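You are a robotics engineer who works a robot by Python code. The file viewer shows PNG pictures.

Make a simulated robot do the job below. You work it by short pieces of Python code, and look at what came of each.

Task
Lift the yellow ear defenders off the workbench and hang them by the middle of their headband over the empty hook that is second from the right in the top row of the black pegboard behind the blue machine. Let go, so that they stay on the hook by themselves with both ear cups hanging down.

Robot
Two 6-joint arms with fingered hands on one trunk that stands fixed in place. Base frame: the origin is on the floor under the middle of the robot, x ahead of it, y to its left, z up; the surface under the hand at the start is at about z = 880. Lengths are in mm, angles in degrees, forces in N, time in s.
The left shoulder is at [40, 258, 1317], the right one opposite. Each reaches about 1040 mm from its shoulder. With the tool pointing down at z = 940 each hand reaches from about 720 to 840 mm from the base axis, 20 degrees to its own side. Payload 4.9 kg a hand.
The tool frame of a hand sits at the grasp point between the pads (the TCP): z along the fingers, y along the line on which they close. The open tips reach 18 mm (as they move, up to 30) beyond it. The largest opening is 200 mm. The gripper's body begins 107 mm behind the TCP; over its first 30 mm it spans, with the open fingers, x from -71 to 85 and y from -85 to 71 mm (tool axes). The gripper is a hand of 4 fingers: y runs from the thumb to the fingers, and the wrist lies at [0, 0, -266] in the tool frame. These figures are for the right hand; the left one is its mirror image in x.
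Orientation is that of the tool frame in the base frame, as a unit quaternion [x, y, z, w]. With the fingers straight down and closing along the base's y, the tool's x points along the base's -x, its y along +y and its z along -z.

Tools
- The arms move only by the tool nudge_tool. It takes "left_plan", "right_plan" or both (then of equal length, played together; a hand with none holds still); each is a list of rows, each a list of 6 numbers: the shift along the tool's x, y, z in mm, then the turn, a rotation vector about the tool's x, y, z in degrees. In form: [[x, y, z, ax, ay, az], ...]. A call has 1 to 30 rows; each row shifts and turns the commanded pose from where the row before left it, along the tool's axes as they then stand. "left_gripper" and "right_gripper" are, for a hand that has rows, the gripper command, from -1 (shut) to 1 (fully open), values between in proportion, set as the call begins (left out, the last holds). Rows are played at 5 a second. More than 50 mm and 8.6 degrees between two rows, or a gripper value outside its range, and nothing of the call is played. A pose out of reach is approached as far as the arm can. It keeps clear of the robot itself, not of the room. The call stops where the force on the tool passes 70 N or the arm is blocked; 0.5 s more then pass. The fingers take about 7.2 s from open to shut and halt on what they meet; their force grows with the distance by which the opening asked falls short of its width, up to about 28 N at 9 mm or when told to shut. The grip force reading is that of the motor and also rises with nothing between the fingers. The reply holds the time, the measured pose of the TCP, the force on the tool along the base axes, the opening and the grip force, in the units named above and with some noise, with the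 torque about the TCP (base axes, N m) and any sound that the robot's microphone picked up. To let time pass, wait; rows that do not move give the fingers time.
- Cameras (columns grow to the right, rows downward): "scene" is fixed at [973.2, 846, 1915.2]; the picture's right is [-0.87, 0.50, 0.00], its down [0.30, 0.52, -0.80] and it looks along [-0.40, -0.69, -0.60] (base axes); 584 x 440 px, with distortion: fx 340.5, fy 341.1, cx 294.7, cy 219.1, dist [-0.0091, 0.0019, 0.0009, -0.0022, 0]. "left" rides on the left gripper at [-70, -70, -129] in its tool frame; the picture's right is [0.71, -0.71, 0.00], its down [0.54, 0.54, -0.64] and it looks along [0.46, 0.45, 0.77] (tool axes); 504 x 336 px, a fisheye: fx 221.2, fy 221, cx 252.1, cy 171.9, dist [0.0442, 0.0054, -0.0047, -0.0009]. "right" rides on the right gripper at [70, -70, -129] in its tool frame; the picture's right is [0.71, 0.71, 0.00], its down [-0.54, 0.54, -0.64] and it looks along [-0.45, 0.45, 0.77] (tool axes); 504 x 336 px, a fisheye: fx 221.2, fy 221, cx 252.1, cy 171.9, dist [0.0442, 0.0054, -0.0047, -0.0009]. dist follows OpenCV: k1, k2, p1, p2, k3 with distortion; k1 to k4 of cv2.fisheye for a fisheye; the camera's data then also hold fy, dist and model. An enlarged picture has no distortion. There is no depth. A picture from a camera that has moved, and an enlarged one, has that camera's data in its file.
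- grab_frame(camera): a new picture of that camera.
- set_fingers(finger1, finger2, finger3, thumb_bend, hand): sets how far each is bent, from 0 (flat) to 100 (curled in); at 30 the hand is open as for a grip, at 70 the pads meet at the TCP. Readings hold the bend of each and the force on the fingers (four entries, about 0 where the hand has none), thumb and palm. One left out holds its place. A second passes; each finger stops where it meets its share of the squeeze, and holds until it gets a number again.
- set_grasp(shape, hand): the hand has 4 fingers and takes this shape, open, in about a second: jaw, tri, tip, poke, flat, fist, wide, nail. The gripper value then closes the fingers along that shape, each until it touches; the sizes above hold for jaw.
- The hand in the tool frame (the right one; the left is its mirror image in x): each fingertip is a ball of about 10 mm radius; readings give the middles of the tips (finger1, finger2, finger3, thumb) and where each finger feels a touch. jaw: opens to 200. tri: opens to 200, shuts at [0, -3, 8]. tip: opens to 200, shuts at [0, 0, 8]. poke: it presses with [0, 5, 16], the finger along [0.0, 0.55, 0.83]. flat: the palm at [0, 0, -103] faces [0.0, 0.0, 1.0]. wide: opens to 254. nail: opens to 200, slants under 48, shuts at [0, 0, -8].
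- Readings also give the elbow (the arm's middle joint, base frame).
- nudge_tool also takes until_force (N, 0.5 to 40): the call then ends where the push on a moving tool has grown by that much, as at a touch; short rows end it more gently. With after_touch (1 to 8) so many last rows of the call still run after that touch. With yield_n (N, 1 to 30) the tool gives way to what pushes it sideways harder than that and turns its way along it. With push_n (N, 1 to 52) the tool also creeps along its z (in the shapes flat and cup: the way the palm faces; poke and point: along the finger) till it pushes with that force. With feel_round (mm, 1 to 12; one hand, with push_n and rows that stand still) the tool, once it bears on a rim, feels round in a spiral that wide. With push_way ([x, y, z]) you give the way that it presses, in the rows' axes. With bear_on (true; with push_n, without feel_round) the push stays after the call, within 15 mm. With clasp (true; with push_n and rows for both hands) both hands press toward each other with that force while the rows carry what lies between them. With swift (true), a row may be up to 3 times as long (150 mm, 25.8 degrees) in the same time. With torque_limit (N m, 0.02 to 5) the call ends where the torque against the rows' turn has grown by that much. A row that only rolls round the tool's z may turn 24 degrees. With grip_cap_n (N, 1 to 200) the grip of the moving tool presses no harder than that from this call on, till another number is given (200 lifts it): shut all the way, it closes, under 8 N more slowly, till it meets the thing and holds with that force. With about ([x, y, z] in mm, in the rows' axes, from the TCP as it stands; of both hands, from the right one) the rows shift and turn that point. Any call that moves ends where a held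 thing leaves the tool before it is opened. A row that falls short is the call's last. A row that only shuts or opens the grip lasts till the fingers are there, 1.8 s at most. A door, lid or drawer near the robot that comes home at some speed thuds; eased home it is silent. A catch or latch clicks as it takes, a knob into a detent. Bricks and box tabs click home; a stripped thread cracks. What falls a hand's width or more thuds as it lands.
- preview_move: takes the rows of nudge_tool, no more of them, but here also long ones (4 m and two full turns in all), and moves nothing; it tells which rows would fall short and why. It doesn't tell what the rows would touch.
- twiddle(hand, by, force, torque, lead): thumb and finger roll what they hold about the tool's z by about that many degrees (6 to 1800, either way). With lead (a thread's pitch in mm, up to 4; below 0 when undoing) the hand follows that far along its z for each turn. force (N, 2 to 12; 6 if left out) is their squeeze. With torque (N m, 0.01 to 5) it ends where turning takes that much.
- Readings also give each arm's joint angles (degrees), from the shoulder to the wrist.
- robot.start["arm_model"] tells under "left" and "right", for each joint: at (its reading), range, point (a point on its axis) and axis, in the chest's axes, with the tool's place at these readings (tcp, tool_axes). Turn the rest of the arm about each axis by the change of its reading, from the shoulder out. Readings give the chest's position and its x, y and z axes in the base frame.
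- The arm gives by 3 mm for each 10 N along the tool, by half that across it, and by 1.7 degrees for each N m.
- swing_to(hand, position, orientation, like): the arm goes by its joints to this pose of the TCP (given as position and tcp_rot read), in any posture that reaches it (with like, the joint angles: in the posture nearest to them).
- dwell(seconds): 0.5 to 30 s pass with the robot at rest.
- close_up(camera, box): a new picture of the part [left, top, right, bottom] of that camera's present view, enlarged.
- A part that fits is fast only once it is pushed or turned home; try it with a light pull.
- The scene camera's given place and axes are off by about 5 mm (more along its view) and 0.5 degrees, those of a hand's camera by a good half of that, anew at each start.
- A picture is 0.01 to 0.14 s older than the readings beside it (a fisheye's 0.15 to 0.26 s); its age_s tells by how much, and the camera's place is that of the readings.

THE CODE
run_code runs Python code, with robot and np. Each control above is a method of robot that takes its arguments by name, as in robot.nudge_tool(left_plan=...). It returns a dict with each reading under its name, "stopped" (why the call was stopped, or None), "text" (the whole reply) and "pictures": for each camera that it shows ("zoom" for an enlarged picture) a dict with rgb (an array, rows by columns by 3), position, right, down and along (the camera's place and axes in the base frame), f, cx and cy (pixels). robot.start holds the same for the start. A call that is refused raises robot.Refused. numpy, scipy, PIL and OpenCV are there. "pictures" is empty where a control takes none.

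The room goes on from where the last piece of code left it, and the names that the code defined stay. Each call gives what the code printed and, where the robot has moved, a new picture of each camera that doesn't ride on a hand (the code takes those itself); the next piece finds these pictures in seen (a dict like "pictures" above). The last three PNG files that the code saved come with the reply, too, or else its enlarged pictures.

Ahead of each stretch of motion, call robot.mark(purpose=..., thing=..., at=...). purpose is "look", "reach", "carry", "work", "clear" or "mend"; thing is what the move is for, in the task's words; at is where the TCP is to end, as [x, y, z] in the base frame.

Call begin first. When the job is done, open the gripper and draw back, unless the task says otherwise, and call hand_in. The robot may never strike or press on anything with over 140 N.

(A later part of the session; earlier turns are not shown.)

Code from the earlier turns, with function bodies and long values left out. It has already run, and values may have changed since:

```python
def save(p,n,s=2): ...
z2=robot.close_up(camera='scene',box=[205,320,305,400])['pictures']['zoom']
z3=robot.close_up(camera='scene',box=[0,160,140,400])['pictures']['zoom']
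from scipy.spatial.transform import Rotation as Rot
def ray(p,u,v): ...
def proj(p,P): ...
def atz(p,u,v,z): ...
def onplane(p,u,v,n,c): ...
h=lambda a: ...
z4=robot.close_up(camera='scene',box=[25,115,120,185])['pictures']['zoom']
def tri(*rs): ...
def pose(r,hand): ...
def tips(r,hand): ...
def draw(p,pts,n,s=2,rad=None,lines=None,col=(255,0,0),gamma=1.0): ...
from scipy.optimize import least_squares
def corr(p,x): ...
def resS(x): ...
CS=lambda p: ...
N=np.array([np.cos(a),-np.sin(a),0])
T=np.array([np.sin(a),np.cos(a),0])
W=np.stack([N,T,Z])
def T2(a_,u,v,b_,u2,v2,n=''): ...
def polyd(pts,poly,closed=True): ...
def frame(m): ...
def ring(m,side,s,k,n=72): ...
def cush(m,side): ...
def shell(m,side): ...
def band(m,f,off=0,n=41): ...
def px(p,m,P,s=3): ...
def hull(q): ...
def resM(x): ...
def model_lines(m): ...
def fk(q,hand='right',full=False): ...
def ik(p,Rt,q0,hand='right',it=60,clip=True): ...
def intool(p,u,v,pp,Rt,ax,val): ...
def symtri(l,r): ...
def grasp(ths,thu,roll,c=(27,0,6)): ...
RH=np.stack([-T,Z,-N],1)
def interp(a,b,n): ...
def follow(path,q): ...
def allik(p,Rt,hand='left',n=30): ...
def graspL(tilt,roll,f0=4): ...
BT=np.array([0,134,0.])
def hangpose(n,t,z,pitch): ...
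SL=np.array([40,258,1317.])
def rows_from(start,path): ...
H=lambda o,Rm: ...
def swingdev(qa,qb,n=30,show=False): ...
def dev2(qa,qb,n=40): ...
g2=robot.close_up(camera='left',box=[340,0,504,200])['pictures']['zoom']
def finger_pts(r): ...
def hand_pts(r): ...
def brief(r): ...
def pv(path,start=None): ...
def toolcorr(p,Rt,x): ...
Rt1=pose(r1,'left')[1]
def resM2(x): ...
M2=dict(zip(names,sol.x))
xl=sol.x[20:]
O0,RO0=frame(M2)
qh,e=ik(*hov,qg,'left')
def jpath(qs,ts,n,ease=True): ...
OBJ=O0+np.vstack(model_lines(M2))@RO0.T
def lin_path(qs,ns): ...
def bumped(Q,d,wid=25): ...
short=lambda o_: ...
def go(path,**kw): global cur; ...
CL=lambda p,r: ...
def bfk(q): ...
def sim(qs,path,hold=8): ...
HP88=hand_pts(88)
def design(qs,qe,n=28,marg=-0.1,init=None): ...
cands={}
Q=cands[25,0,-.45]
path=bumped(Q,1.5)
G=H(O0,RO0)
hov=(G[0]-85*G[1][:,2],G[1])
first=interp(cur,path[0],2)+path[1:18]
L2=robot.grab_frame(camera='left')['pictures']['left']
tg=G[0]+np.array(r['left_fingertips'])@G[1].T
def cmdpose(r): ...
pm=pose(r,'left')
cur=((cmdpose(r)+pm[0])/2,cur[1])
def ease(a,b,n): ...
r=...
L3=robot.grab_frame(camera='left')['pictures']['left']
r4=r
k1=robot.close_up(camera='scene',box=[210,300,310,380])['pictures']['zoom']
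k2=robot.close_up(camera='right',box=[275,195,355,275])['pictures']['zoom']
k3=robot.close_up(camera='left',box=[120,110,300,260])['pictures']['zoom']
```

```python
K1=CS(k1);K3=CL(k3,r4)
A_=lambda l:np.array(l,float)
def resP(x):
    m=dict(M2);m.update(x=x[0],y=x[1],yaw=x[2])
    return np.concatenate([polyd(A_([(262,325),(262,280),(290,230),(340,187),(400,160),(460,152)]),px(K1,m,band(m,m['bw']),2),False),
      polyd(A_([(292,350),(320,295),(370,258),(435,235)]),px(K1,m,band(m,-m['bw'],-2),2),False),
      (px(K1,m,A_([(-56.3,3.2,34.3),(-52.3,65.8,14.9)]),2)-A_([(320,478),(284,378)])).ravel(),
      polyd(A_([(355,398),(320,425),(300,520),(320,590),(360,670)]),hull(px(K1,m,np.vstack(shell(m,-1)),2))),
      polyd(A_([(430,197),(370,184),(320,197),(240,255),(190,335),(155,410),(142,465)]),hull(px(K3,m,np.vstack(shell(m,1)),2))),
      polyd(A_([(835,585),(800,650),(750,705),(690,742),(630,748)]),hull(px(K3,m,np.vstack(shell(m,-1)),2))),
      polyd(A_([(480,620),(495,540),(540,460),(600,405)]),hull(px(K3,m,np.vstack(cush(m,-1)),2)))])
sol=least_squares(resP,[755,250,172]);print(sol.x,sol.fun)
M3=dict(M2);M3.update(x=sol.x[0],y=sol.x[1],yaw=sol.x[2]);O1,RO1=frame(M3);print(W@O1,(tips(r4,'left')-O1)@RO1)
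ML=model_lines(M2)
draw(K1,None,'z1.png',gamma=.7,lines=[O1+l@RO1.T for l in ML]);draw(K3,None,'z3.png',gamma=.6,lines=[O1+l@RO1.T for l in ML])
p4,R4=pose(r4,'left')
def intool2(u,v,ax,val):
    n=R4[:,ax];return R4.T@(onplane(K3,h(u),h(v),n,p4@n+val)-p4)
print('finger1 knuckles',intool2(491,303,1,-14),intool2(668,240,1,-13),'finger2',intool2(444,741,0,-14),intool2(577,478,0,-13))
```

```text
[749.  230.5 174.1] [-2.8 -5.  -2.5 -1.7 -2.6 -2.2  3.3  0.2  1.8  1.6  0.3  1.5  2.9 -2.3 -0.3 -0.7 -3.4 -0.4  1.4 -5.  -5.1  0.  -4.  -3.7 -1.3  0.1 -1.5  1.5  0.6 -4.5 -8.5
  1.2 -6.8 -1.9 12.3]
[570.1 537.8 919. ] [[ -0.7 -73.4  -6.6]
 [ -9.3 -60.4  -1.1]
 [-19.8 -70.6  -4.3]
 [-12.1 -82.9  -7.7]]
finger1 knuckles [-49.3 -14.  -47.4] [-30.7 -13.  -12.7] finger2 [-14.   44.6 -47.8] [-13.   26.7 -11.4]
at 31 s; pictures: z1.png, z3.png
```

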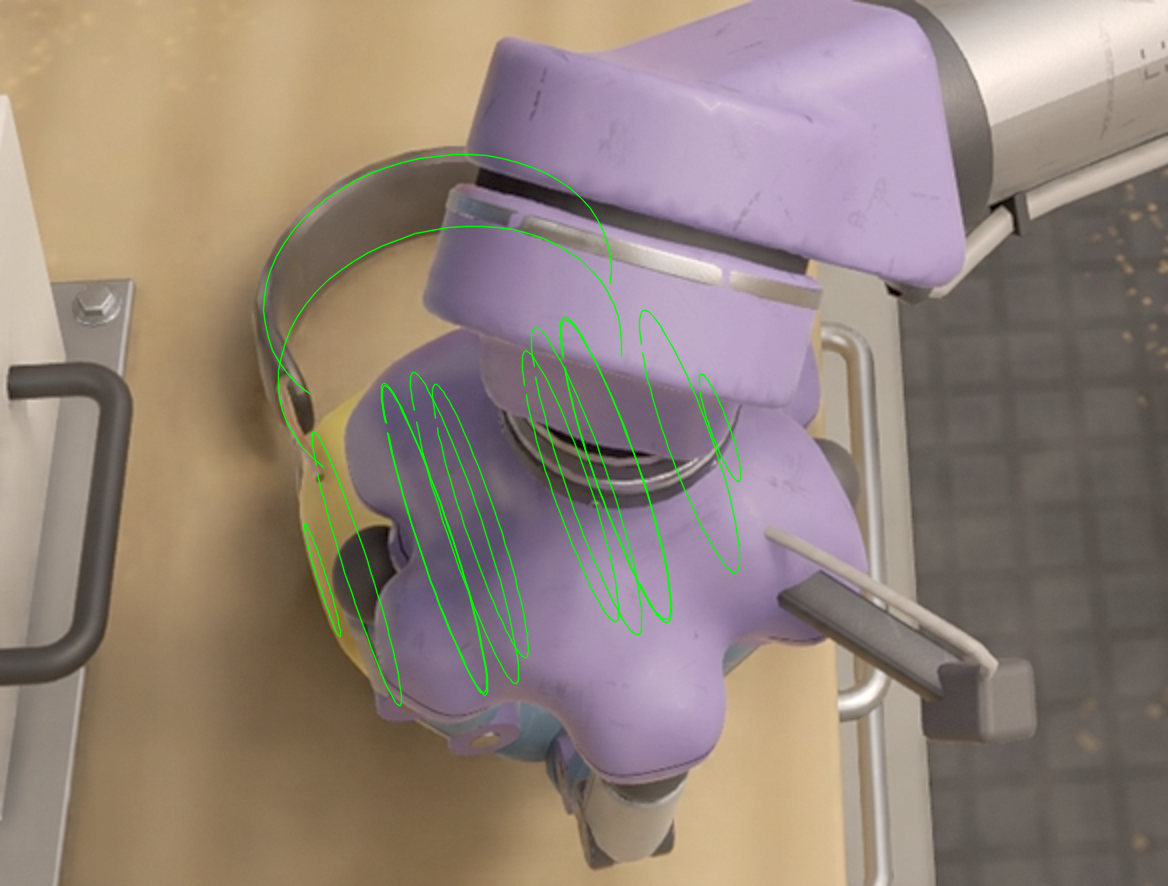

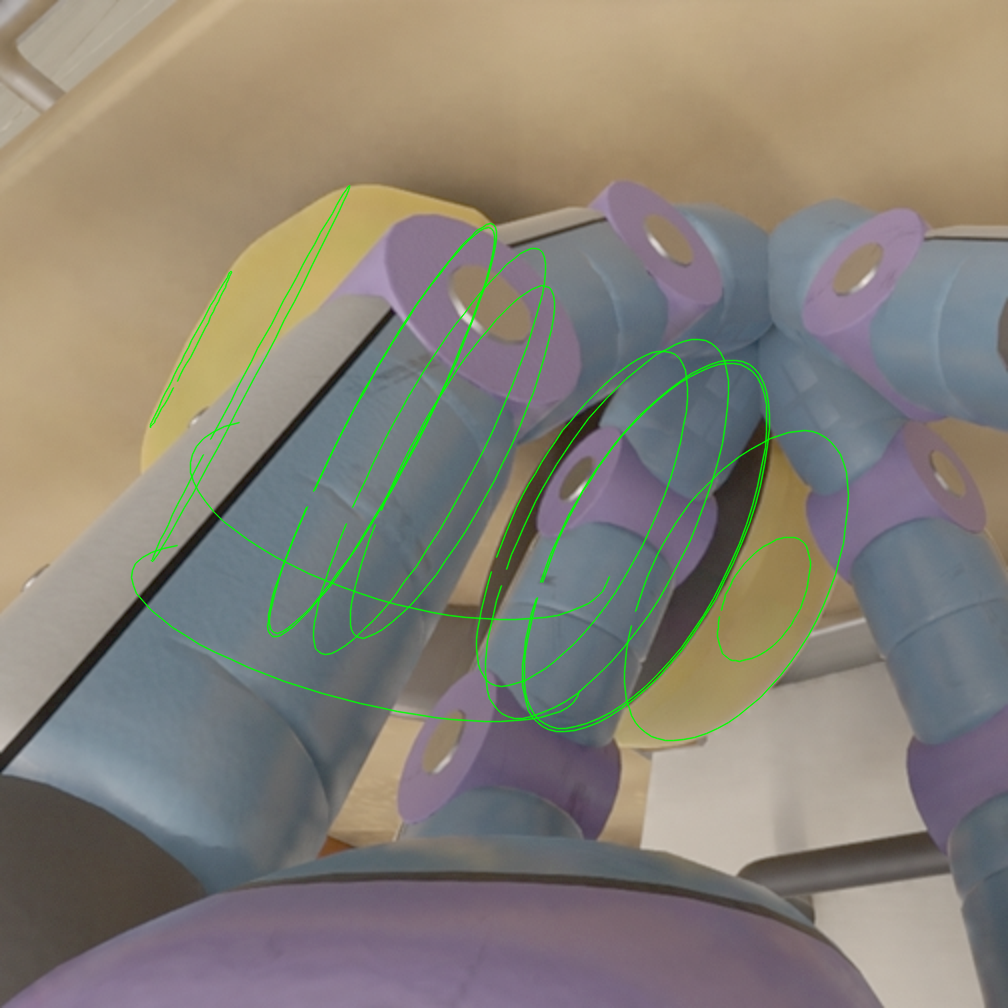

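```python
def graspS(tilt,s0,f0):
    gp,gR=graspL(tilt,0,f0-10);return gp+[s0,0,0],gR
for tilt in (10,16,22):
    gp,gR=graspS(tilt,-28,0)
    print(tilt,[(pt,round(float(np.linalg.norm((lambda g:g[0]-266*g[1][:,2])(H(*hangpose(1013,308,1530,pt)))-SL)),1)) for pt in (20,23,26,29)])
gp,gR=graspS(17,-28,0);G=H(O1,RO1);hov=(G[0]-62*G[1][:,2],G[1]);print(G[0],hov[0],ik(*hov,qh,'left'),ik(*G,qh,'left'))
def curve(pts,Ra,Rb,n,rs=(0,1)):
    pts=np.array(pts,float);t=np.arange(1,n+1)/n;t=.4*t+.6*(3*t**2-2*t**3);out=[];rv=Rot.from_matrix(Ra.T@Rb).as_rotvec()
    for s in t:
        P=pts.copy()
        while len(P)>1:P=P[:-1]*(1-s)+P[1:]*s
        k=np.clip((s-rs[0])/(rs[1]-rs[0]),0,1);out.append((P[0],Ra@Rot.from_rotvec(rv*k).as_matrix()))
    return out
path=curve([cur[0],cur[0]+[0,10,75],hov[0]+[0,20,6],hov[0]],cur[1],hov[1],14,(.2,1))
OBJ=O1+np.vstack(ML)@RO1.T
print([round(float(np.linalg.norm((p_+hand_pts(10+3*i)@R2.T)[:,None]-OBJ,axis=2).min())) for i,(p_,R2) in enumerate(path)],pv(path+[G]))
robot.mark(purpose='mend',thing='yellow ear defenders',at=[float(v) for v in G[0]])
r=go(path,left_gripper=0.16);print(r['time_s'],r['stopped'],r['left_fingertips'])
r=robot.set_fingers(hand='left',finger1=30,finger2=46.5,finger3=52,thumb_bend=46.5);brief(r)
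r5=r;L5=robot.close_up(camera='left',box=[150,60,350,220])['pictures']['zoom']
tg=G[0]+np.array(r['left_fingertips'])@G[1].T;print((tg-O1)@RO1)
draw(CL(L5,r),tg,'l.png',rad=10,lines=[O1+l@RO1.T for l in ML],gamma=.7)
```

```text
10 [(20, 791.8), (23, 791.2), (26, 791.9), (29, 793.8)]
16 [(20, 784.0), (23, 781.4), (26, 780.1), (29, 780.2)]
22 [(20, 780.2), (23, 775.5), (26, 772.1), (29, 770.1)]
[777.  228.7 926.9] [777.8 236.3 988.4] (array([  63.5,    0.9,    0. ,   41.6,   57.6, -134.2,  -44.8]), np.float64(0.0023235201023525127)) (array([  60.9,    0.3,    0. ,   37.6,   50. , -123.1,  -52.3]), np.float64(0.001599610136440761))
[20, 22, 24, 26, 27, 27, 26, 25, 25, 21, 18, 15, 13, 12] every row is in reach
34.5 None [[-67.2, 0.2, 8.3], [0.2, 67.6, 7.6], [67.6, 0.0, 8.1], [0.3, -67.7, 7.7]]
t 35.8 stopped None pos [777.7 236.3 987.6] W [593.3 555.6 987.6]
  left_tcp_rot [0.997, -0.053, -0.004, 0.063]
  left_force [-0.6, 0.1, 0.1]
  left_mean force [0.04, 0.03, -0.12]
  left_moment [0.0, -0.01, 0.01]
  left_opening 105.2
  left_grasp_force 0.0
  left_bend [35.0, 46.0, 52.0, 46.0]
  left_finger forces [0.0, 0.0, 0.1, 0.0, 0.1, 0.0]
  left_fingertips [[-98.6, 0.3, 10.0], [-0.2, 69.5, 7.9], [55.2, 0.1, 7.2], [-0.2, -69.9, 8.1]]
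  left_joint angles [63.7, 0.9, 0.0, 41.3, 57.5, -134.0, -45.2]
  left_elbow [388.4, 265.6, 1178.7]
[[ 70.6   0.9  -1.8]
 [-27.8  66.4  20.4]
 [-83.2  -0.1   0.8]
 [-27.8 -66.8 -20.5]]
at 36 s; pictures: scene, l.png
```

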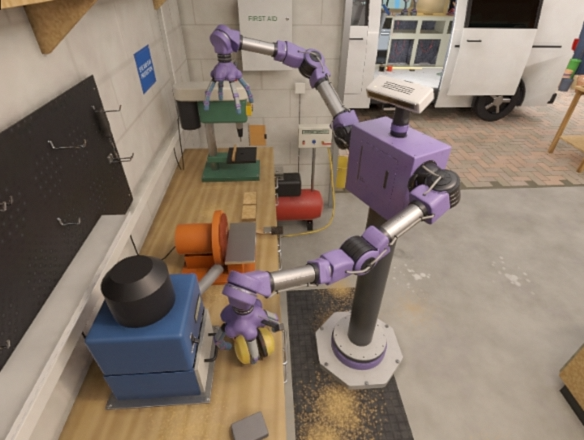

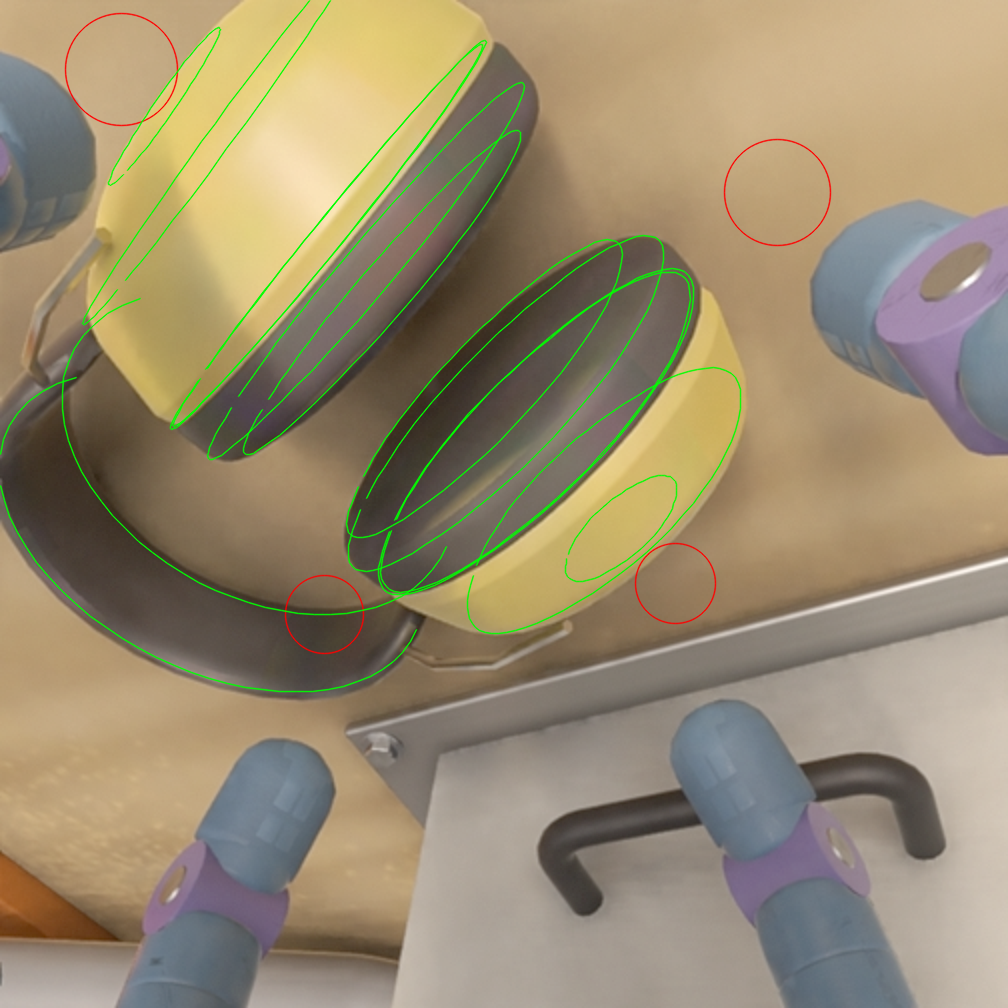

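```python
K5=CL(L5,r5)
C5=dict(Nc=[(500,44),(535,90),(538,115),(510,180),(450,270),(370,360),(290,435),(235,461),(200,450)],Ns=[(460,3),(490,35),(235,3),(170,80),(110,180),(88,290),(105,350),(150,410)],
        Fc=[(345,525),(370,460),(430,380),(500,305),(580,250),(640,235),(680,255),(355,565)],Fs=[(712,297),(742,370),(745,420),(700,500),(630,565),(560,615),(500,634),(440,622)])
def res5(x):
    m=dict(M2);m.update(x=x[0],y=x[1],yaw=x[2])
    r_=[polyd(A_(C5[k]),hull(px(K5,m,np.vstack(P),2))) for k,P in (('Fc',cush(m,-1)),('Fs',shell(m,-1)),('Nc',cush(m,1)),('Ns',shell(m,1)))]
    r_.append((px(K5,m,A_([(-56.3,3.2,34.3),(56.3,3.2,34.3),(52.3,65.8,14.9),(-52.3,65.8,14.9)]),2)-A_([(568,628),(104,235),(45,383),(408,657)])).ravel())
    return np.concatenate(r_)
sol=least_squares(res5,[749,230.5,174]);print(sol.x,sol.fun.std(),sol.fun[-8:])
M3.update(x=sol.x[0],y=sol.x[1],yaw=sol.x[2]);O1,RO1=frame(M3)
def dense(rs): return np.vstack([a_*(1-t)+b_*t for a_,b_ in zip(rs[:-1],rs[1:]) for t in np.linspace(0,1,5)])
SURF=np.vstack([dense(cush(M2,s)+shell(M2,s)+[ring(M2,s,48.3,.01)]) for s in (1,-1)]+[band(M2,f_,o_) for f_ in (-16,0,16) for o_ in (-3,3)]+[np.linspace([s*56,54,22],[s*56,3,34],10) for s in (1,-1)])
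gp,gR=graspS(30,-28,0);G=H(O1,RO1)
for n_,z_ in ((1013,1530),(1013,1560),(1020,1560)):
    print(n_,z_,[(pt,round(float(np.linalg.norm((lambda g:g[0]-266*g[1][:,2])(H(*hangpose(n_,308,z_,pt)))-SL)),1)) for pt in (20,23,26,29,32)])
def hand4(rs):
    out=[]
    for r_,d in zip(rs,((-1,0),(0,1),(1,0),(0,-1))):
        t=(110-r_)/100;F=np.array([[56,-107],[94.5-45*t**1.6,-59+11*t],[107.5-79*t**1.25,-20+8*t**.7],[r_,8]]);F=np.vstack([np.linspace(F[i],F[i+1],5) for i in range(3)])
        out.append(np.stack([F[:,0]*d[0],F[:,0]*d[1],F[:,1]],1))
    return out
HF=hand4([110,69.5,55,70]);OBJ=O1+SURF@RO1.T
path=curve([cur[0],G[0]+[0,3,28],G[0]],cur[1],G[1],10,(0.1,1))
for p_,R2 in path: print([round(float(np.linalg.norm((p_+F@R2.T)[:,None]-OBJ,axis=2).min())) for F in HF],min((p_+F@R2.T)[:,2].min() for F in HF).round(),max(((p_+F@R2.T)@N).max() for F in HF).round())
print(pv(path))
save(robot.grab_frame(camera='left')['pictures']['left'],'l.png')
```

```text
[749.6 231.5 173.6] 3.5235038280905506 [ 1.3 -0.  -4.2  0.3 -0.6  0.  -2.9 -8.3]
1013 1530 [(20, 781.3), (23, 773.7), (26, 767.5), (29, 762.6), (32, 759.2)]
1013 1560 [(20, 783.4), (23, 776.5), (26, 771.0), (29, 766.8), (32, 764.0)]
1020 1560 [(20, 790.3), (23, 783.4), (26, 777.9), (29, 773.7), (32, 770.9)]
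[38, 48, 38, 42] 968.0 664.0
[35, 44, 35, 38] 962.0 664.0
[30, 41, 30, 33] 953.0 663.0
[26, 37, 26, 28] 943.0 663.0
[24, 33, 24, 24] 933.0 663.0
[22, 30, 22, 22] 923.0 663.0
[20, 27, 21, 20] 913.0 662.0
[20, 25, 21, 21] 905.0 662.0
[19, 23, 21, 22] 899.0 662.0
[19, 22, 21, 23] 895.0 662.0
every row is in reach
at 36 s; pictures: scene, l.png
```

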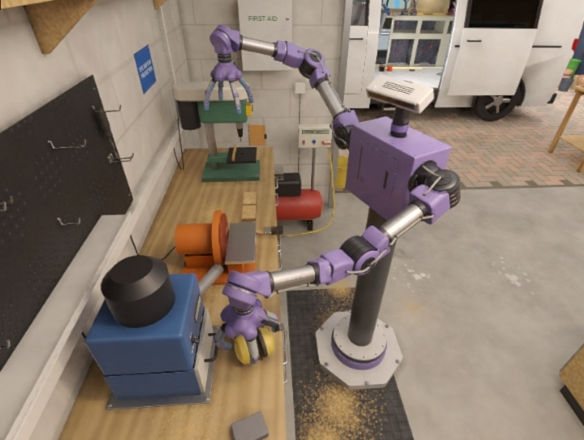

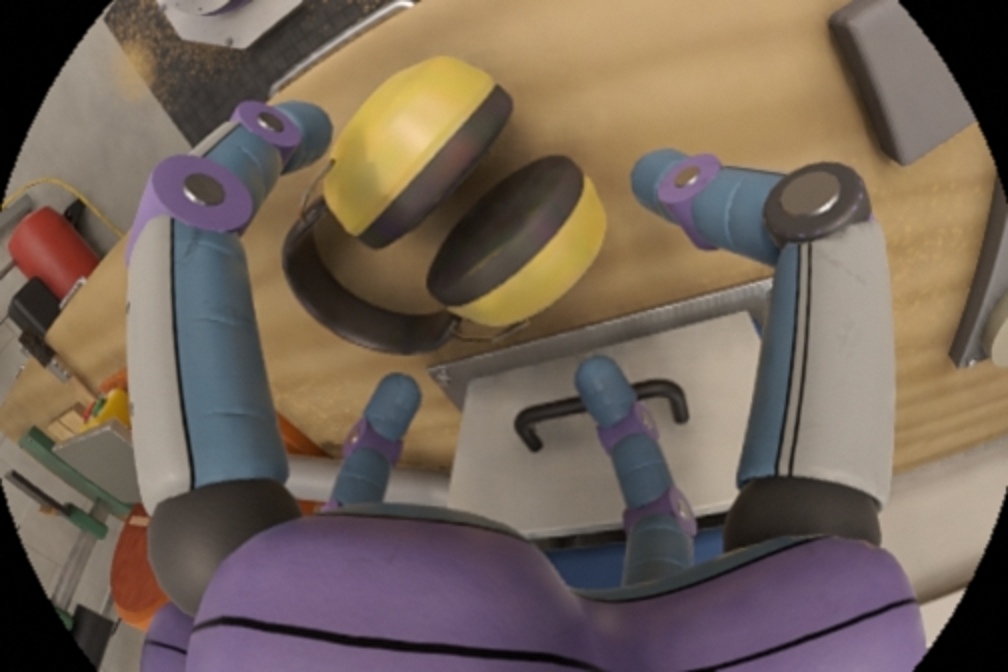

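```python
print('handle outer',W@atz(CS(z2),h(188),h(190),957),W@atz(CS(z2),h(164),h(400),957))
robot.mark(purpose='reach',thing='yellow ear defenders',at=[float(v) for v in G[0]])
r=robot.set_fingers(hand='left',finger1=30);print(r['left_fingertips'])
if r['left_fingertips'][0][0]<-106:
    r=go(path);print(r['stopped'],r['left_position'],G[0],r['left_force'],r['left_finger forces'],r['left_fingertips'])
    if r['stopped'] is None and max(r['left_finger forces'])<.6:
        r=robot.set_fingers(hand='left',finger1=35.5,finger2=53.5,finger3=57.5,thumb_bend=53.5)
brief(r);print((tips(r,'left')-O1)@RO1)
L6=robot.grab_frame(camera='left')['pictures']['left']
draw(CL(L6,r),tips(r,'left'),'l.png',rad=10,lines=[O1+l@RO1.T for l in ML])
```

```text
handle outer [681.2 526.1 957. ] [680.8 592.6 957. ]
[[-110.4, 0.3, 7.7], [-0.2, 69.5, 7.9], [55.2, 0.1, 7.2], [-0.2, -69.9, 8.1]]
None [777.7, 230.4, 927.9] [777.7 231.1 926.5] [-0.4, -0.4, -0.6] [0.1, 0.0, 0.0, 0.0, 0.0, 0.0] [[-110.4, 0.3, 7.7], [-0.2, 69.5, 7.9], [55.2, 0.1, 7.2], [-0.2, -69.9, 8.1]]
t 40.4 stopped None pos [778.7 230.4 927.5] W [596.8 550.7 927.5]
  left_tcp_rot [0.983, -0.056, -0.01, 0.176]
  left_force [-0.3, -0.4, 1.3]
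  left_mean force [0.3, -0.39, 0.61]
  left_moment [-0.02, 0.0, 0.02]
  left_opening 98.6
  left_grasp_force 9.3
  left_bend [34.0, 52.0, 57.0, 52.0]
  left_finger forces [2.2, 9.0, 1.6, 0.0, 6.9, 0.0]
  left_fingertips [[-100.1, 0.1, 6.8], [0.1, 53.6, 9.0], [42.1, -0.1, 8.2], [0.5, -53.9, 8.0]]
  left_touch [[-91.5, 0.2, 7.3], [-0.2, 47.0, 9.2], [34.0, -0.4, 7.7], [0.0, -45.6, 7.6]]
  left_joint angles [65.5, 4.9, 0.0, 26.8, 61.9, -118.2, -59.4]
  left_elbow [392.9, 289.9, 1194.2]
[[ 71.   -0.3   2.2]
 [-29.1  47.3  27.2]
 [-71.2   0.5   0.9]
 [-29.7 -46.2 -26. ]]
at 40 s; pictures: scene, l.png
```

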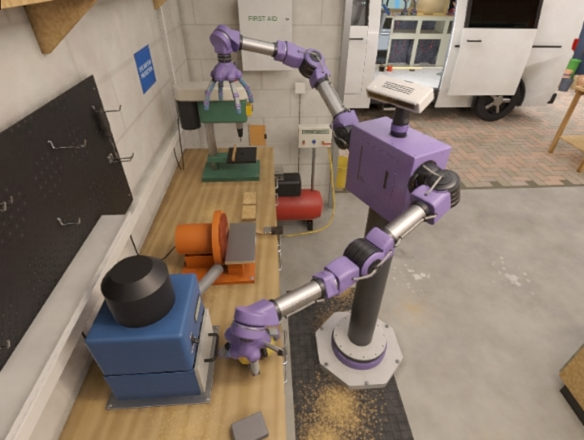

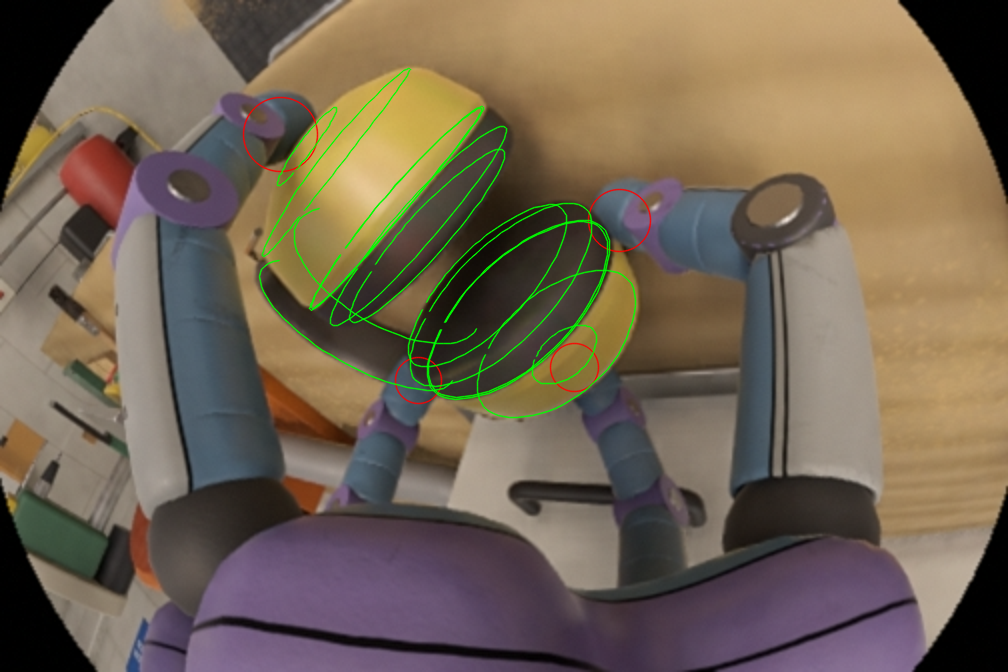

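```python
r=robot.set_fingers(hand='left',finger1=38,finger2=54,finger3=60,thumb_bend=54);brief(r);print((tips(r,'left')-O1)@RO1)
L6=robot.grab_frame(camera='left')['pictures']['left']
draw(CL(L6,r),None,'l.png',lines=[O1+l@RO1.T for l in ML])
r6=r;K6=CL(robot.close_up(camera='left',box=[120,25,330,225])['pictures']['zoom'],r)
# machine heights from the two views
G2=toolcorr(g2,Rt1,xl)
for n,uv,uv2 in (('top front left',(672,655),(322,716)),('top front right',(722,424),(270,950))):
    P,e=tri(ray(CS(z3),h(uv[0]),h(uv[1])),ray(G2,h(uv2[0]),h(uv2[1])));print(n,W@P,e)
print('motor top',W@onplane(CS(z3),h(487),h(404),T,578),W@onplane(CS(z3),h(625),h(420),T,578))
```

```text
t 41.7 stopped None pos [777.8 228.4 928.2] W [596.9 548.5 928.2]
  left_tcp_rot [0.983, -0.056, -0.009, 0.177]
  left_force [0.7, -1.5, 2.4]
  left_mean force [0.15, -0.04, 2.04]
  left_moment [-0.08, -0.07, 0.01]
  left_opening 98.4
  left_grasp_force 13.1
  left_bend [34.0, 52.0, 57.0, 52.0]
  left_finger forces [5.1, 6.6, 9.1, 0.0, 5.2, 0.0]
  left_fingertips [[-100.1, 0.1, 6.8], [-0.5, 55.0, 7.8], [41.3, -2.4, 9.8], [0.3, -55.0, 8.8]]
  left_touch [[-91.9, -0.2, 6.7], [1.2, 46.1, 9.3], [33.4, -1.5, 9.1], [-0.9, -47.2, 7.4]]
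  left_joint angles [65.4, 4.9, 0.0, 27.0, 62.1, -118.3, -59.4]
  left_elbow [392.8, 289.7, 1192.5]
[[ 71.7   1.8   3. ]
 [-27.8  49.8  30.1]
 [-69.7   1.3  -0.5]
 [-28.8 -44.7 -26.2]]
top front left [ 733.2  671.7 1171. ] [2.2, 2.2]
top front right [ 732.9  462.4 1177.5] [1.0, 1.0]
motor top [ 841.5  578.  1323.9] [ 757.2  578.  1303.8]
at 42 s; pictures: scene, l.png
```

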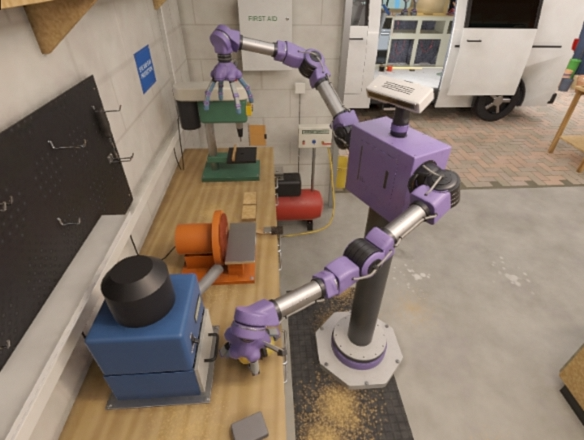

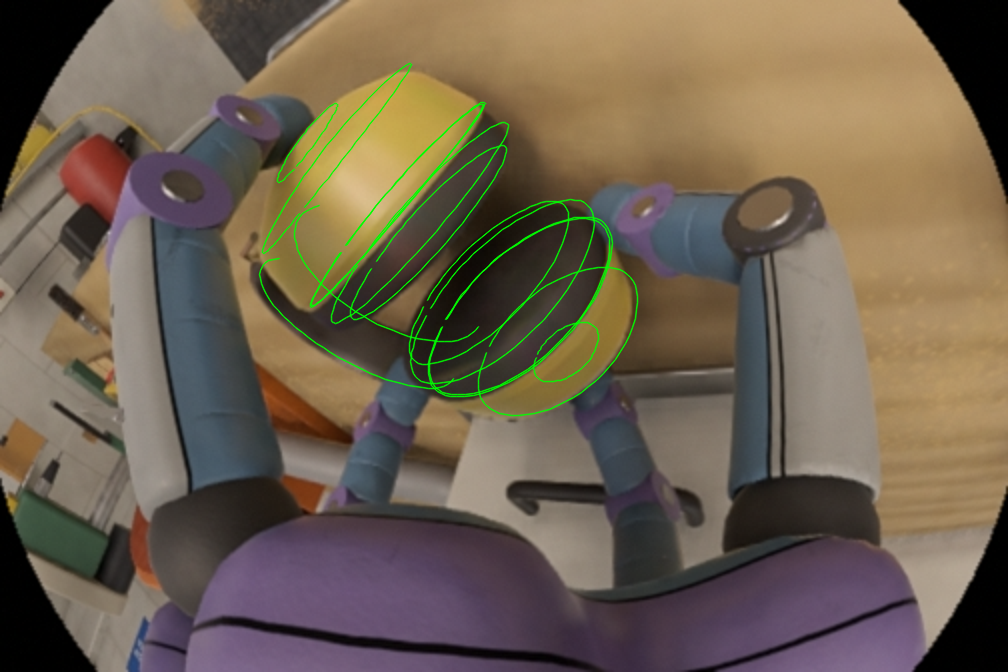

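```python
qn=np.array(r6['left_joint angles'])
gp,gR=graspS(30,-28,1)
pre=H(*hangpose(905,312,1562,24))
lift=(cur[0]+W.T@[-14,-3,55],Rot.from_rotvec(-T*np.radians(3)).as_matrix()@cur[1])
pA=ease(cur,lift,6)
pB=curve([lift[0],W.T@[530,540,1200],W.T@[620,430,1440],pre[0]],lift[1],pre[1],28,(0,.95))
pC=[H(*hangpose(n_,308,z_,pt)) for n_,z_,pt in ((935,1560,24),(960,1557,24.5),(975,1555,25),(990,1548,25),(1005,1540,25),(1013,1535,25),(1013,1529,25))]
HFc=np.vstack(hand4([100,55,42,55])+[[[-85,-85,-140]]]);OT=(SURF[::7]-gp)@gR
def boxd(X,lo,hi): return np.linalg.norm(np.maximum(0,np.maximum(np.array(lo)-X,X-np.array(hi))),axis=1).min()
BOX=[((680,505,945),(730,615,968)),((705,425,880),(1000,700,1185)),((750,485,880),(935,670,1330)),((560,-40,880),(950,240,1130)),((740,150,880),(880,460,1150)),((978,200,1215),(1080,1000,1245))]
q=qn
for i,(p_,R2) in enumerate(pA+pB+pC):
    q,e=ik(p_,R2,q,'left',clip=False);X=(p_+np.vstack([HFc,OT])@R2.T)@W.T;P=fk(q,'left',True)[2];ARM=np.vstack([np.linspace(P[3],P[5],8),[p_-130*R2[:,2]]])@W.T
    if i%2 or i>32: print(W@p_,q,round(e,1),min(boxd(X,*b) for b in BOX).round(),min(boxd(ARM,*b) for b in BOX).round())
rows=np.array(rows_from(lift,pB));print(np.linalg.norm(rows[:,:3],axis=1).max(),np.linalg.norm(rows[:,3:],axis=1).max())
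print(pv([lift]+pB[1::2]+pC))
```

```text
[591.6 550.1 942. ] [  61.9    5.3    0.    35.5   66.6 -124.6  -54.2] 0.0 32.0 130.0
[585.5 548.8 966. ] [  59.3    5.9    0.    43.7   72.5 -131.3  -48.2] 0.0 43.0 139.0
[581.6 547.9 981.5] [  58.2    6.3    0.    47.9   76.1 -135.1  -44.6] 0.0 48.0 145.0
[ 576.4  546.6 1006. ] [  56.1    7.8    0.    54.5   83.4 -138.9  -37.9] 0.0 50.0 157.0
[ 571.   543.4 1041.1] [  54.1    9.8    0.    62.    91.8 -141.8  -29.8] 0.0 63.0 172.0
[ 567.7  537.2 1084.7] [  52.5   12.     0.    69.5   99.  -141.7  -22.1] 0.0 58.0 188.0
[ 568.5  527.3 1134.5] [  51.5   14.     0.    76.4  103.1 -137.9  -16.1] 0.0 49.0 206.0
[ 575.   513.4 1187.9] [  51.1   15.1    0.    82.5  103.3 -130.8  -11.8] 0.0 39.0 227.0
[ 588.4  495.6 1241.6] [  51.2   14.6    0.    87.7   99.9 -122.1   -8.5] 0.0 78.0 247.0
[ 609.1  474.7 1292.5] [  51.7   12.     0.    91.7   92.9 -113.    -5.8] 0.0 69.0 246.0
[ 636.9  451.7 1337.8] [  52.4    7.1    0.    94.1   82.8 -103.9   -4. ] 0.0 68.0 233.0
[ 670.5  427.9 1375.3] [ 53.    0.4   0.   94.6  70.3 -94.5  -3.7] 0.0 61.0 216.0
[ 708.1  404.7 1403.5] [ 53.4  -7.1   0.   92.9  56.8 -83.7  -5. ] 0.0 70.0 199.0
[ 747.2  383.3 1422.5] [ 53.9 -14.    0.   89.   44.1 -71.5  -6.9] 0.0 92.0 185.0
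[ 784.7  364.8 1433.3] [ 54.8 -19.3   0.   83.3  33.  -58.7  -8.1] 0.0 114.0 177.0
[ 817.3  350.2 1437.8] [ 56.8 -22.2   0.   76.6  25.4 -48.5  -8.1] 0.0 121.0 176.0
[ 841.5  340.  1438.6] [ 59.9 -22.7   0.   70.3  23.4 -44.2  -8.5] 0.0 127.0 177.0
[ 871.5  336.  1436.6] [ 64.3 -22.3   0.   61.2  22.5 -38.2  -9.7] 0.0 128.0 176.0
[ 895.5  336.  1434.2] [ 68.8 -21.6   0.   52.6  22.4 -33.4 -10.7] 0.0 127.0 175.0
[ 909.4  336.  1432.8] [ 72.  -21.1   0.   46.7  22.6 -30.5 -11.5] 0.0 126.0 175.0
[ 924.4  336.  1425.8] [ 75.3 -20.7   0.   39.5  24.  -25.7 -14.4] 0.0 121.0 171.0
[ 939.4  336.  1417.8] [ 79.8 -20.3   0.   30.   27.7 -19.6 -19.9] 0.0 112.0 167.0
[ 947.4  336.  1412.8] [ 83.5 -20.    0.   22.3  33.6 -15.1 -27. ] 0.0 104.0 165.0
[ 947.4  336.  1406.8] [ 82.7 -20.1   0.   23.   33.7 -15.1 -27.5] 0.0 99.0 163.0
29.45930243015588 4.7680218735344635
left hand would fall short: row 14, 15, 16, 17, 18, 19, 20, 21, 22 (row 14: the arm would meet the robot's body; short by 33.0 mm and 4.0 degrees; another posture of the arm reaches the last pose)
at 42 s; pictures: scene
```

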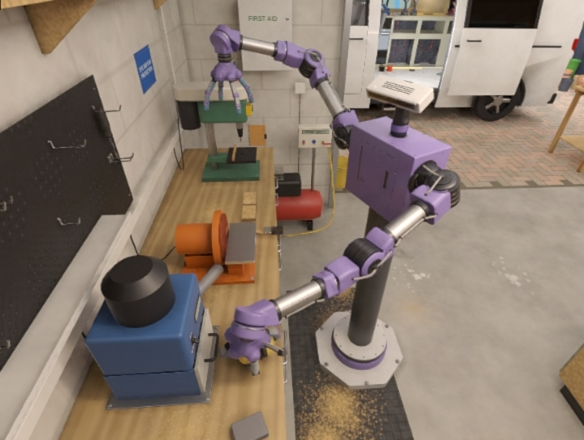

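```python
head=[lift]+pB[1:20:2]
for j1,j4,j6 in ((55,80,-55),(60,70,-44),(68,53,-33),(75,40,-26),(83,22,-15)):
    out=[]
    for j2 in (-17,-19,-20,-21,-22,-22.8):
        out.append((j2,short(pv(head+[fk([j1,-8,0,j4,30,j6-15,-10],'left'),fk([j1,j2,0,j4,25,j6,-12],'left')]))[:6]))
    print(j1,out)
```

```text
55 [(-17, 'ok'), (-19, 'ok'), (-20, 'row 13'), (-21, 'row 13'), (-22, 'row 13'), (-22.8, 'row 13')]
60 [(-17, 'ok'), (-19, 'ok'), (-20, 'ok'), (-21, 'row 13'), (-22, 'row 13'), (-22.8, 'row 13')]
68 [(-17, 'ok'), (-19, 'ok'), (-20, 'ok'), (-21, 'ok'), (-22, 'ok'), (-22.8, 'row 13')]
75 [(-17, 'ok'), (-19, 'ok'), (-20, 'ok'), (-21, 'ok'), (-22, 'ok'), (-22.8, 'ok')]
83 [(-17, 'ok'), (-19, 'ok'), (-20, 'ok'), (-21, 'ok'), (-22, 'ok'), (-22.8, 'ok')]
at 42 s; pictures: scene
```

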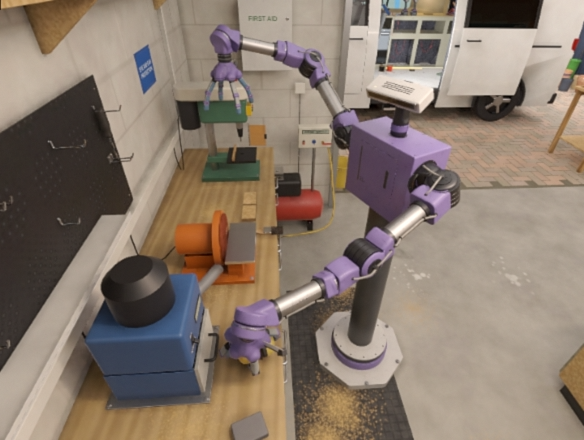

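```python
def hangpose(n,t,z,pitch,yaw=0):
    Rm=Rot.from_euler('z',-yaw,degrees=True).as_matrix()@RH@Rot.from_euler('x',-pitch,degrees=True).as_matrix()
    return W.T@np.array([n,t,z])-Rm@BT,Rm
pre=H(*hangpose(920,314,1562,24,7))
pB=curve([lift[0],W.T@[520,540,1200],W.T@[620,450,1450],pre[0]],lift[1],pre[1],28,(0,1))
pC=[H(*hangpose(n_,308,z_,pt,yw)) for n_,z_,pt,yw in ((940,1560,24,6),(960,1557,24.5,4),(975,1555,25,3),(990,1548,25,2),(1005,1540,25,1),(1013,1535,25,0),(1013,1529,25,0))]
q=qn;cl=[]
for i,(p_,R2) in enumerate(pA+pB+pC):
    q,e=ik(p_,R2,q,'left',clip=False);X=(p_+np.vstack([HFc,OT])@R2.T)@W.T;cl.append(min(boxd(X,*b) for b in BOX))
    if i>28: print(W@p_,q,round(e,1))
print(np.array(cl).round());ok=pv([lift]+pB[1::2]+pC);print(ok)
if ok.startswith('every'):
    robot.mark(purpose='carry',thing='yellow ear defenders',at=[float(v) for v in pC[-1][0]])
    r=go(pA);brief(r);r7=r
    p_,R2=pose(r,'left');RO=R2@gR.T;Oo=p_-RO@gp
    L7=robot.grab_frame(camera='left')['pictures']['left']
    draw(CL(L7,r),None,'l.png',lines=[Oo+l@RO.T for l in ML])
```

```text
[ 798.7  376.5 1435.5] [ 61.5 -12.3   0.   74.4  51.3 -64.  -14.2] 0.0
[ 817.3  368.1 1437.8] [ 62.2 -14.2   0.   71.2  47.8 -58.1 -15.6] 0.0
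[ 834.1  360.7 1438.8] [ 63.1 -15.7   0.   67.8  45.  -52.6 -16.9] 0.0
[ 848.6  354.5 1439. ] [ 64.  -16.9   0.   64.6  42.8 -47.7 -18. ] 0.0
[ 860.4  349.5 1438.6] [ 64.9 -17.7   0.   61.7  41.1 -43.6 -19.1] 0.0
[ 879.8  342.5 1436.6] [ 67.5 -18.6   0.   56.   38.9 -39.  -20.2] 0.0
[ 897.6  340.4 1434.2] [ 70.3 -19.3   0.   50.2  34.5 -34.6 -19.1] 0.0
[ 911.   339.4 1432.8] [ 73.2 -19.5   0.   44.7  32.5 -31.2 -18.9] 0.0
[ 925.4  338.3 1425.8] [ 76.2 -19.7   0.   38.   31.8 -26.1 -20.7] 0.0
[ 939.9  337.1 1417.8] [ 80.4 -19.8   0.   28.9  32.9 -19.8 -24.4] 0.0
[ 947.4  336.  1412.8] [ 83.5 -20.    0.   22.3  33.6 -15.1 -27. ] 0.0
[ 947.4  336.  1406.8] [ 82.7 -20.1   0.   23.   33.7 -15.1 -27.5] 0.0
[ 28.  32.  38.  43.  47.  48.  49.  51.  58.  67.  66.  64.  61.  57.  51.  46.  61.  82.  80.  71.  65.  65.  58.  55.  55.  62.  72.  81.  88.  97. 108.
 116. 117. 118. 122. 122. 122. 118. 112. 104.  99.]
every row is in reach
t 43.4 stopped None pos [764.7 234.2 980.7] W [582.5 548.  980.7]
  left_tcp_rot [0.981, -0.061, 0.013, 0.184]
  left_force [-1.1, -0.8, -1.5]
  left_moment [0.05, -0.06, 0.01]
  left_opening 97.3
  left_grasp_force 20.8
  left_bend [34.0, 50.0, 58.0, 55.0]
  left_finger forces [6.8, 11.1, 8.8, 0.1, 14.3, 0.1]
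  left_fingertips [[-101.1, 2.3, 6.6], [-3.5, 59.3, 10.0], [40.4, 4.9, 9.8], [-0.7, -47.3, 7.8]]
  left_touch [[-92.7, 2.3, 6.9], [-2.6, 51.8, 9.4], [32.5, 5.7, 9.4], [0.5, -42.2, 7.3]]
  left_joint angles [58.5, 6.2, 0.0, 47.3, 75.7, -134.9, -45.0]
  left_elbow [373.1, 297.9, 1149.5]
  left joints allow a turn about the tool's z of [120.0, -210.0]
at 43 s; pictures: scene, l.png
```

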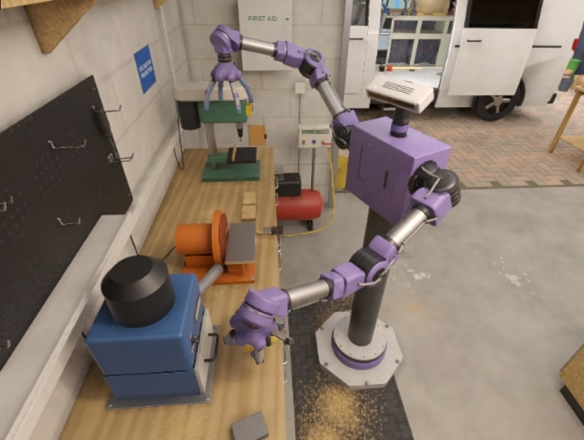

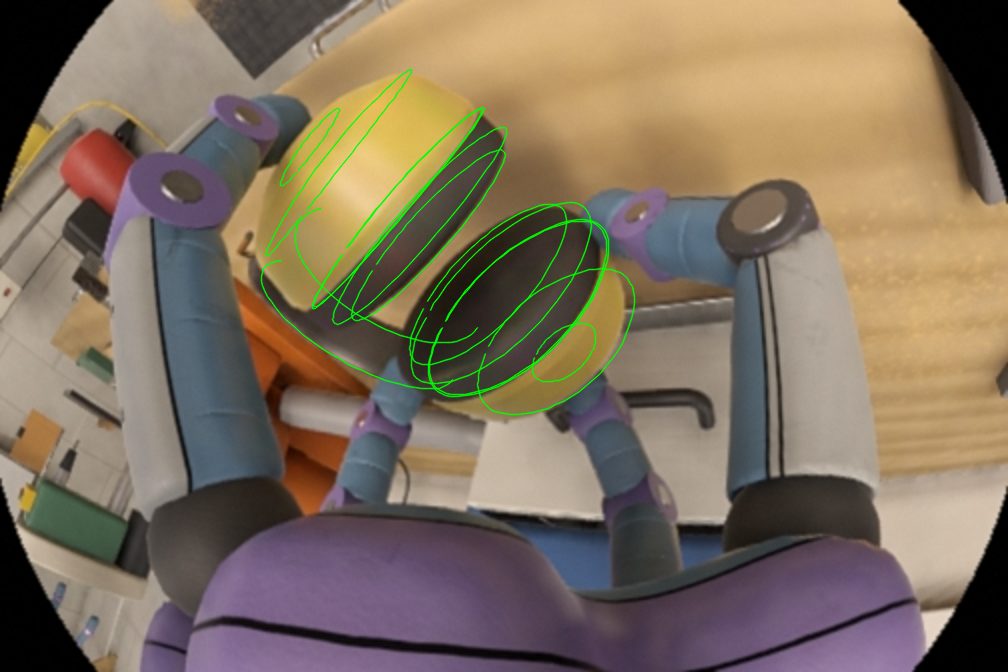

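```python
r=robot.dwell(seconds=1.0);brief(r);r7=r
L7=robot.grab_frame(camera='left')['pictures']['left']
draw(CL(L7,r),None,'l.png',lines=[Oo+l@RO.T for l in ML])
```

```text
t 44.4 stopped None pos [764.7 233.9 980.7] W [582.7 547.7 980.7]
  left_tcp_rot [0.981, -0.061, 0.013, 0.184]
  left_force [-0.4, 0.3, -1.6]
  left_mean force [-0.22, 0.03, -2.18]
  left_moment [0.02, -0.06, 0.0]
  left_opening 97.3
  left_grasp_force 20.6
  left_bend [34.0, 50.0, 58.0, 55.0]
  left_finger forces [6.8, 11.2, 8.9, 0.0, 14.3, 0.1]
  left_fingertips [[-101.1, 2.3, 6.6], [-3.5, 59.3, 10.0], [40.4, 4.9, 9.8], [-0.7, -47.3, 7.8]]
  left_touch [[-93.1, 2.2, 6.9], [-1.5, 51.8, 9.9], [32.1, 4.8, 8.6], [0.5, -42.6, 7.3]]
  left_joint angles [58.6, 6.2, 0.0, 47.2, 75.7, -134.8, -45.1]
  left_elbow [373.5, 301.7, 1153.2]
at 44 s; pictures: scene, l.png
```

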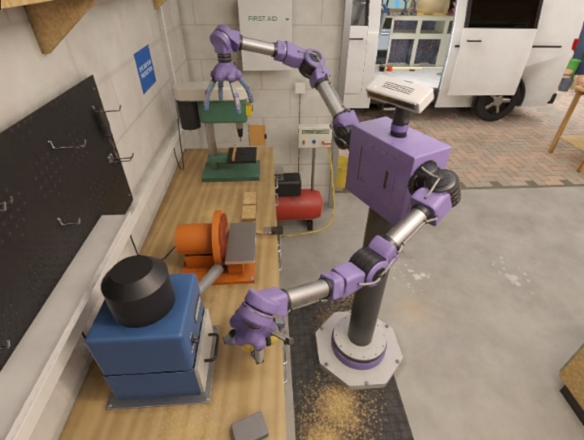

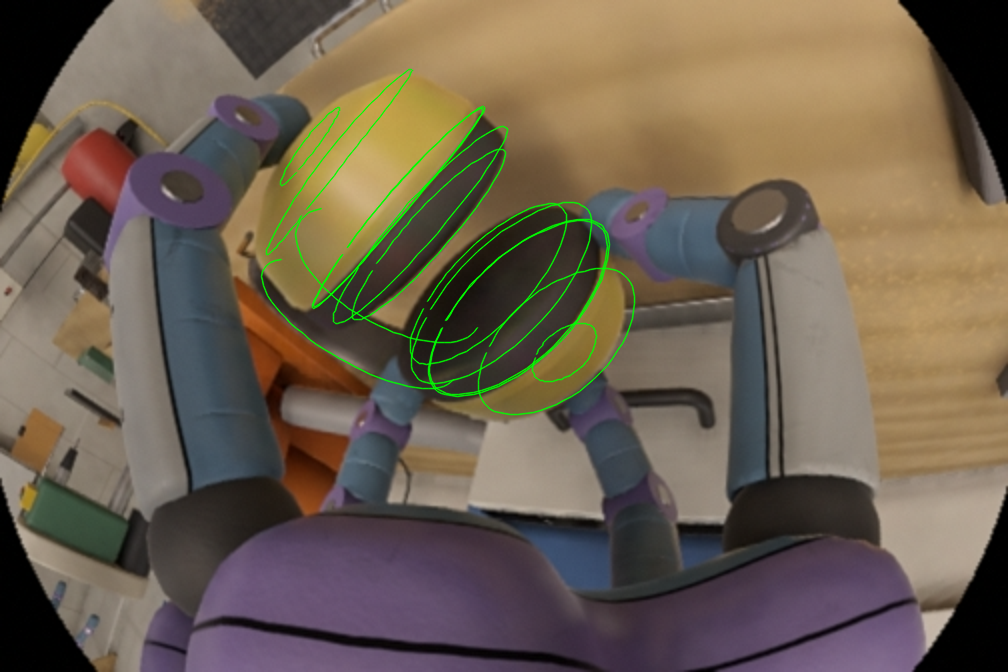

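```python
robot.mark(purpose='carry',thing='yellow ear defenders',at=[float(v) for v in pC[-1][0]])
r=go(pB);brief(r);r8=r
p_,R2=pose(r,'left');RO=R2@gR.T;Oo=p_-RO@gp
def hookpts(c):
    P=onplane(CS(z4),h(288),h(339),N,c);t=P@T
    return np.array([P]+[onplane(CS(z4),h(u),h(v),T,t) for u,v in ((315,342),(358,424),(730,397),(737,318))])
HK=hookpts(1078);print(HK@W.T)
L8=CL(robot.grab_frame(camera='left')['pictures']['left'],r)
K8=CL(robot.close_up(camera='left',box=[105,25,325,235])['pictures']['zoom'],r)
S8=CS(robot.close_up(camera='scene',box=[35,105,175,235])['pictures']['zoom'])
draw(L8,None,'l.png',lines=[HK]);draw(K8,None,'z1.png',gamma=.6);draw(S8,None,'z2.png',gamma=.6)
```

```text
t 50.4 stopped None pos [ 928.9  -66.7 1440. ] W [ 862.8  350.6 1440. ]
  left_tcp_rot [0.59, 0.318, 0.353, 0.653]
  left_force [-0.4, -0.1, -1.9]
  left_moment [0.04, -0.01, 0.01]
  left_opening 97.3
  left_grasp_force 20.8
  left_bend [34.0, 50.0, 58.0, 55.0]
  left_finger forces [6.9, 10.8, 8.8, 0.0, 14.4, 0.0]
  left_fingertips [[-100.2, 1.4, 7.2], [-3.0, 57.4, 9.3], [40.1, 5.4, 9.0], [-0.7, -47.3, 7.8]]
  left_touch [[-94.0, 1.6, 6.2], [-2.1, 51.8, 10.0], [32.5, 4.8, 8.9], [0.8, -42.3, 6.8]]
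  left_joint angles [65.4, -17.6, 0.0, 61.0, 41.6, -43.6, -19.4]
  left_elbow [376.8, 145.2, 1197.7]
  left joints allow a turn about the tool's z of [150.0, -190.0]
[[1078.   308.4 1538.6]
 [1072.8  308.4 1537.9]
 [1071.5  308.4 1518.8]
 [ 991.8  308.4 1523.4]
 [ 984.1  308.4 1541.5]]
at 50 s; pictures: scene, l.png, z1.png, z2.png
```

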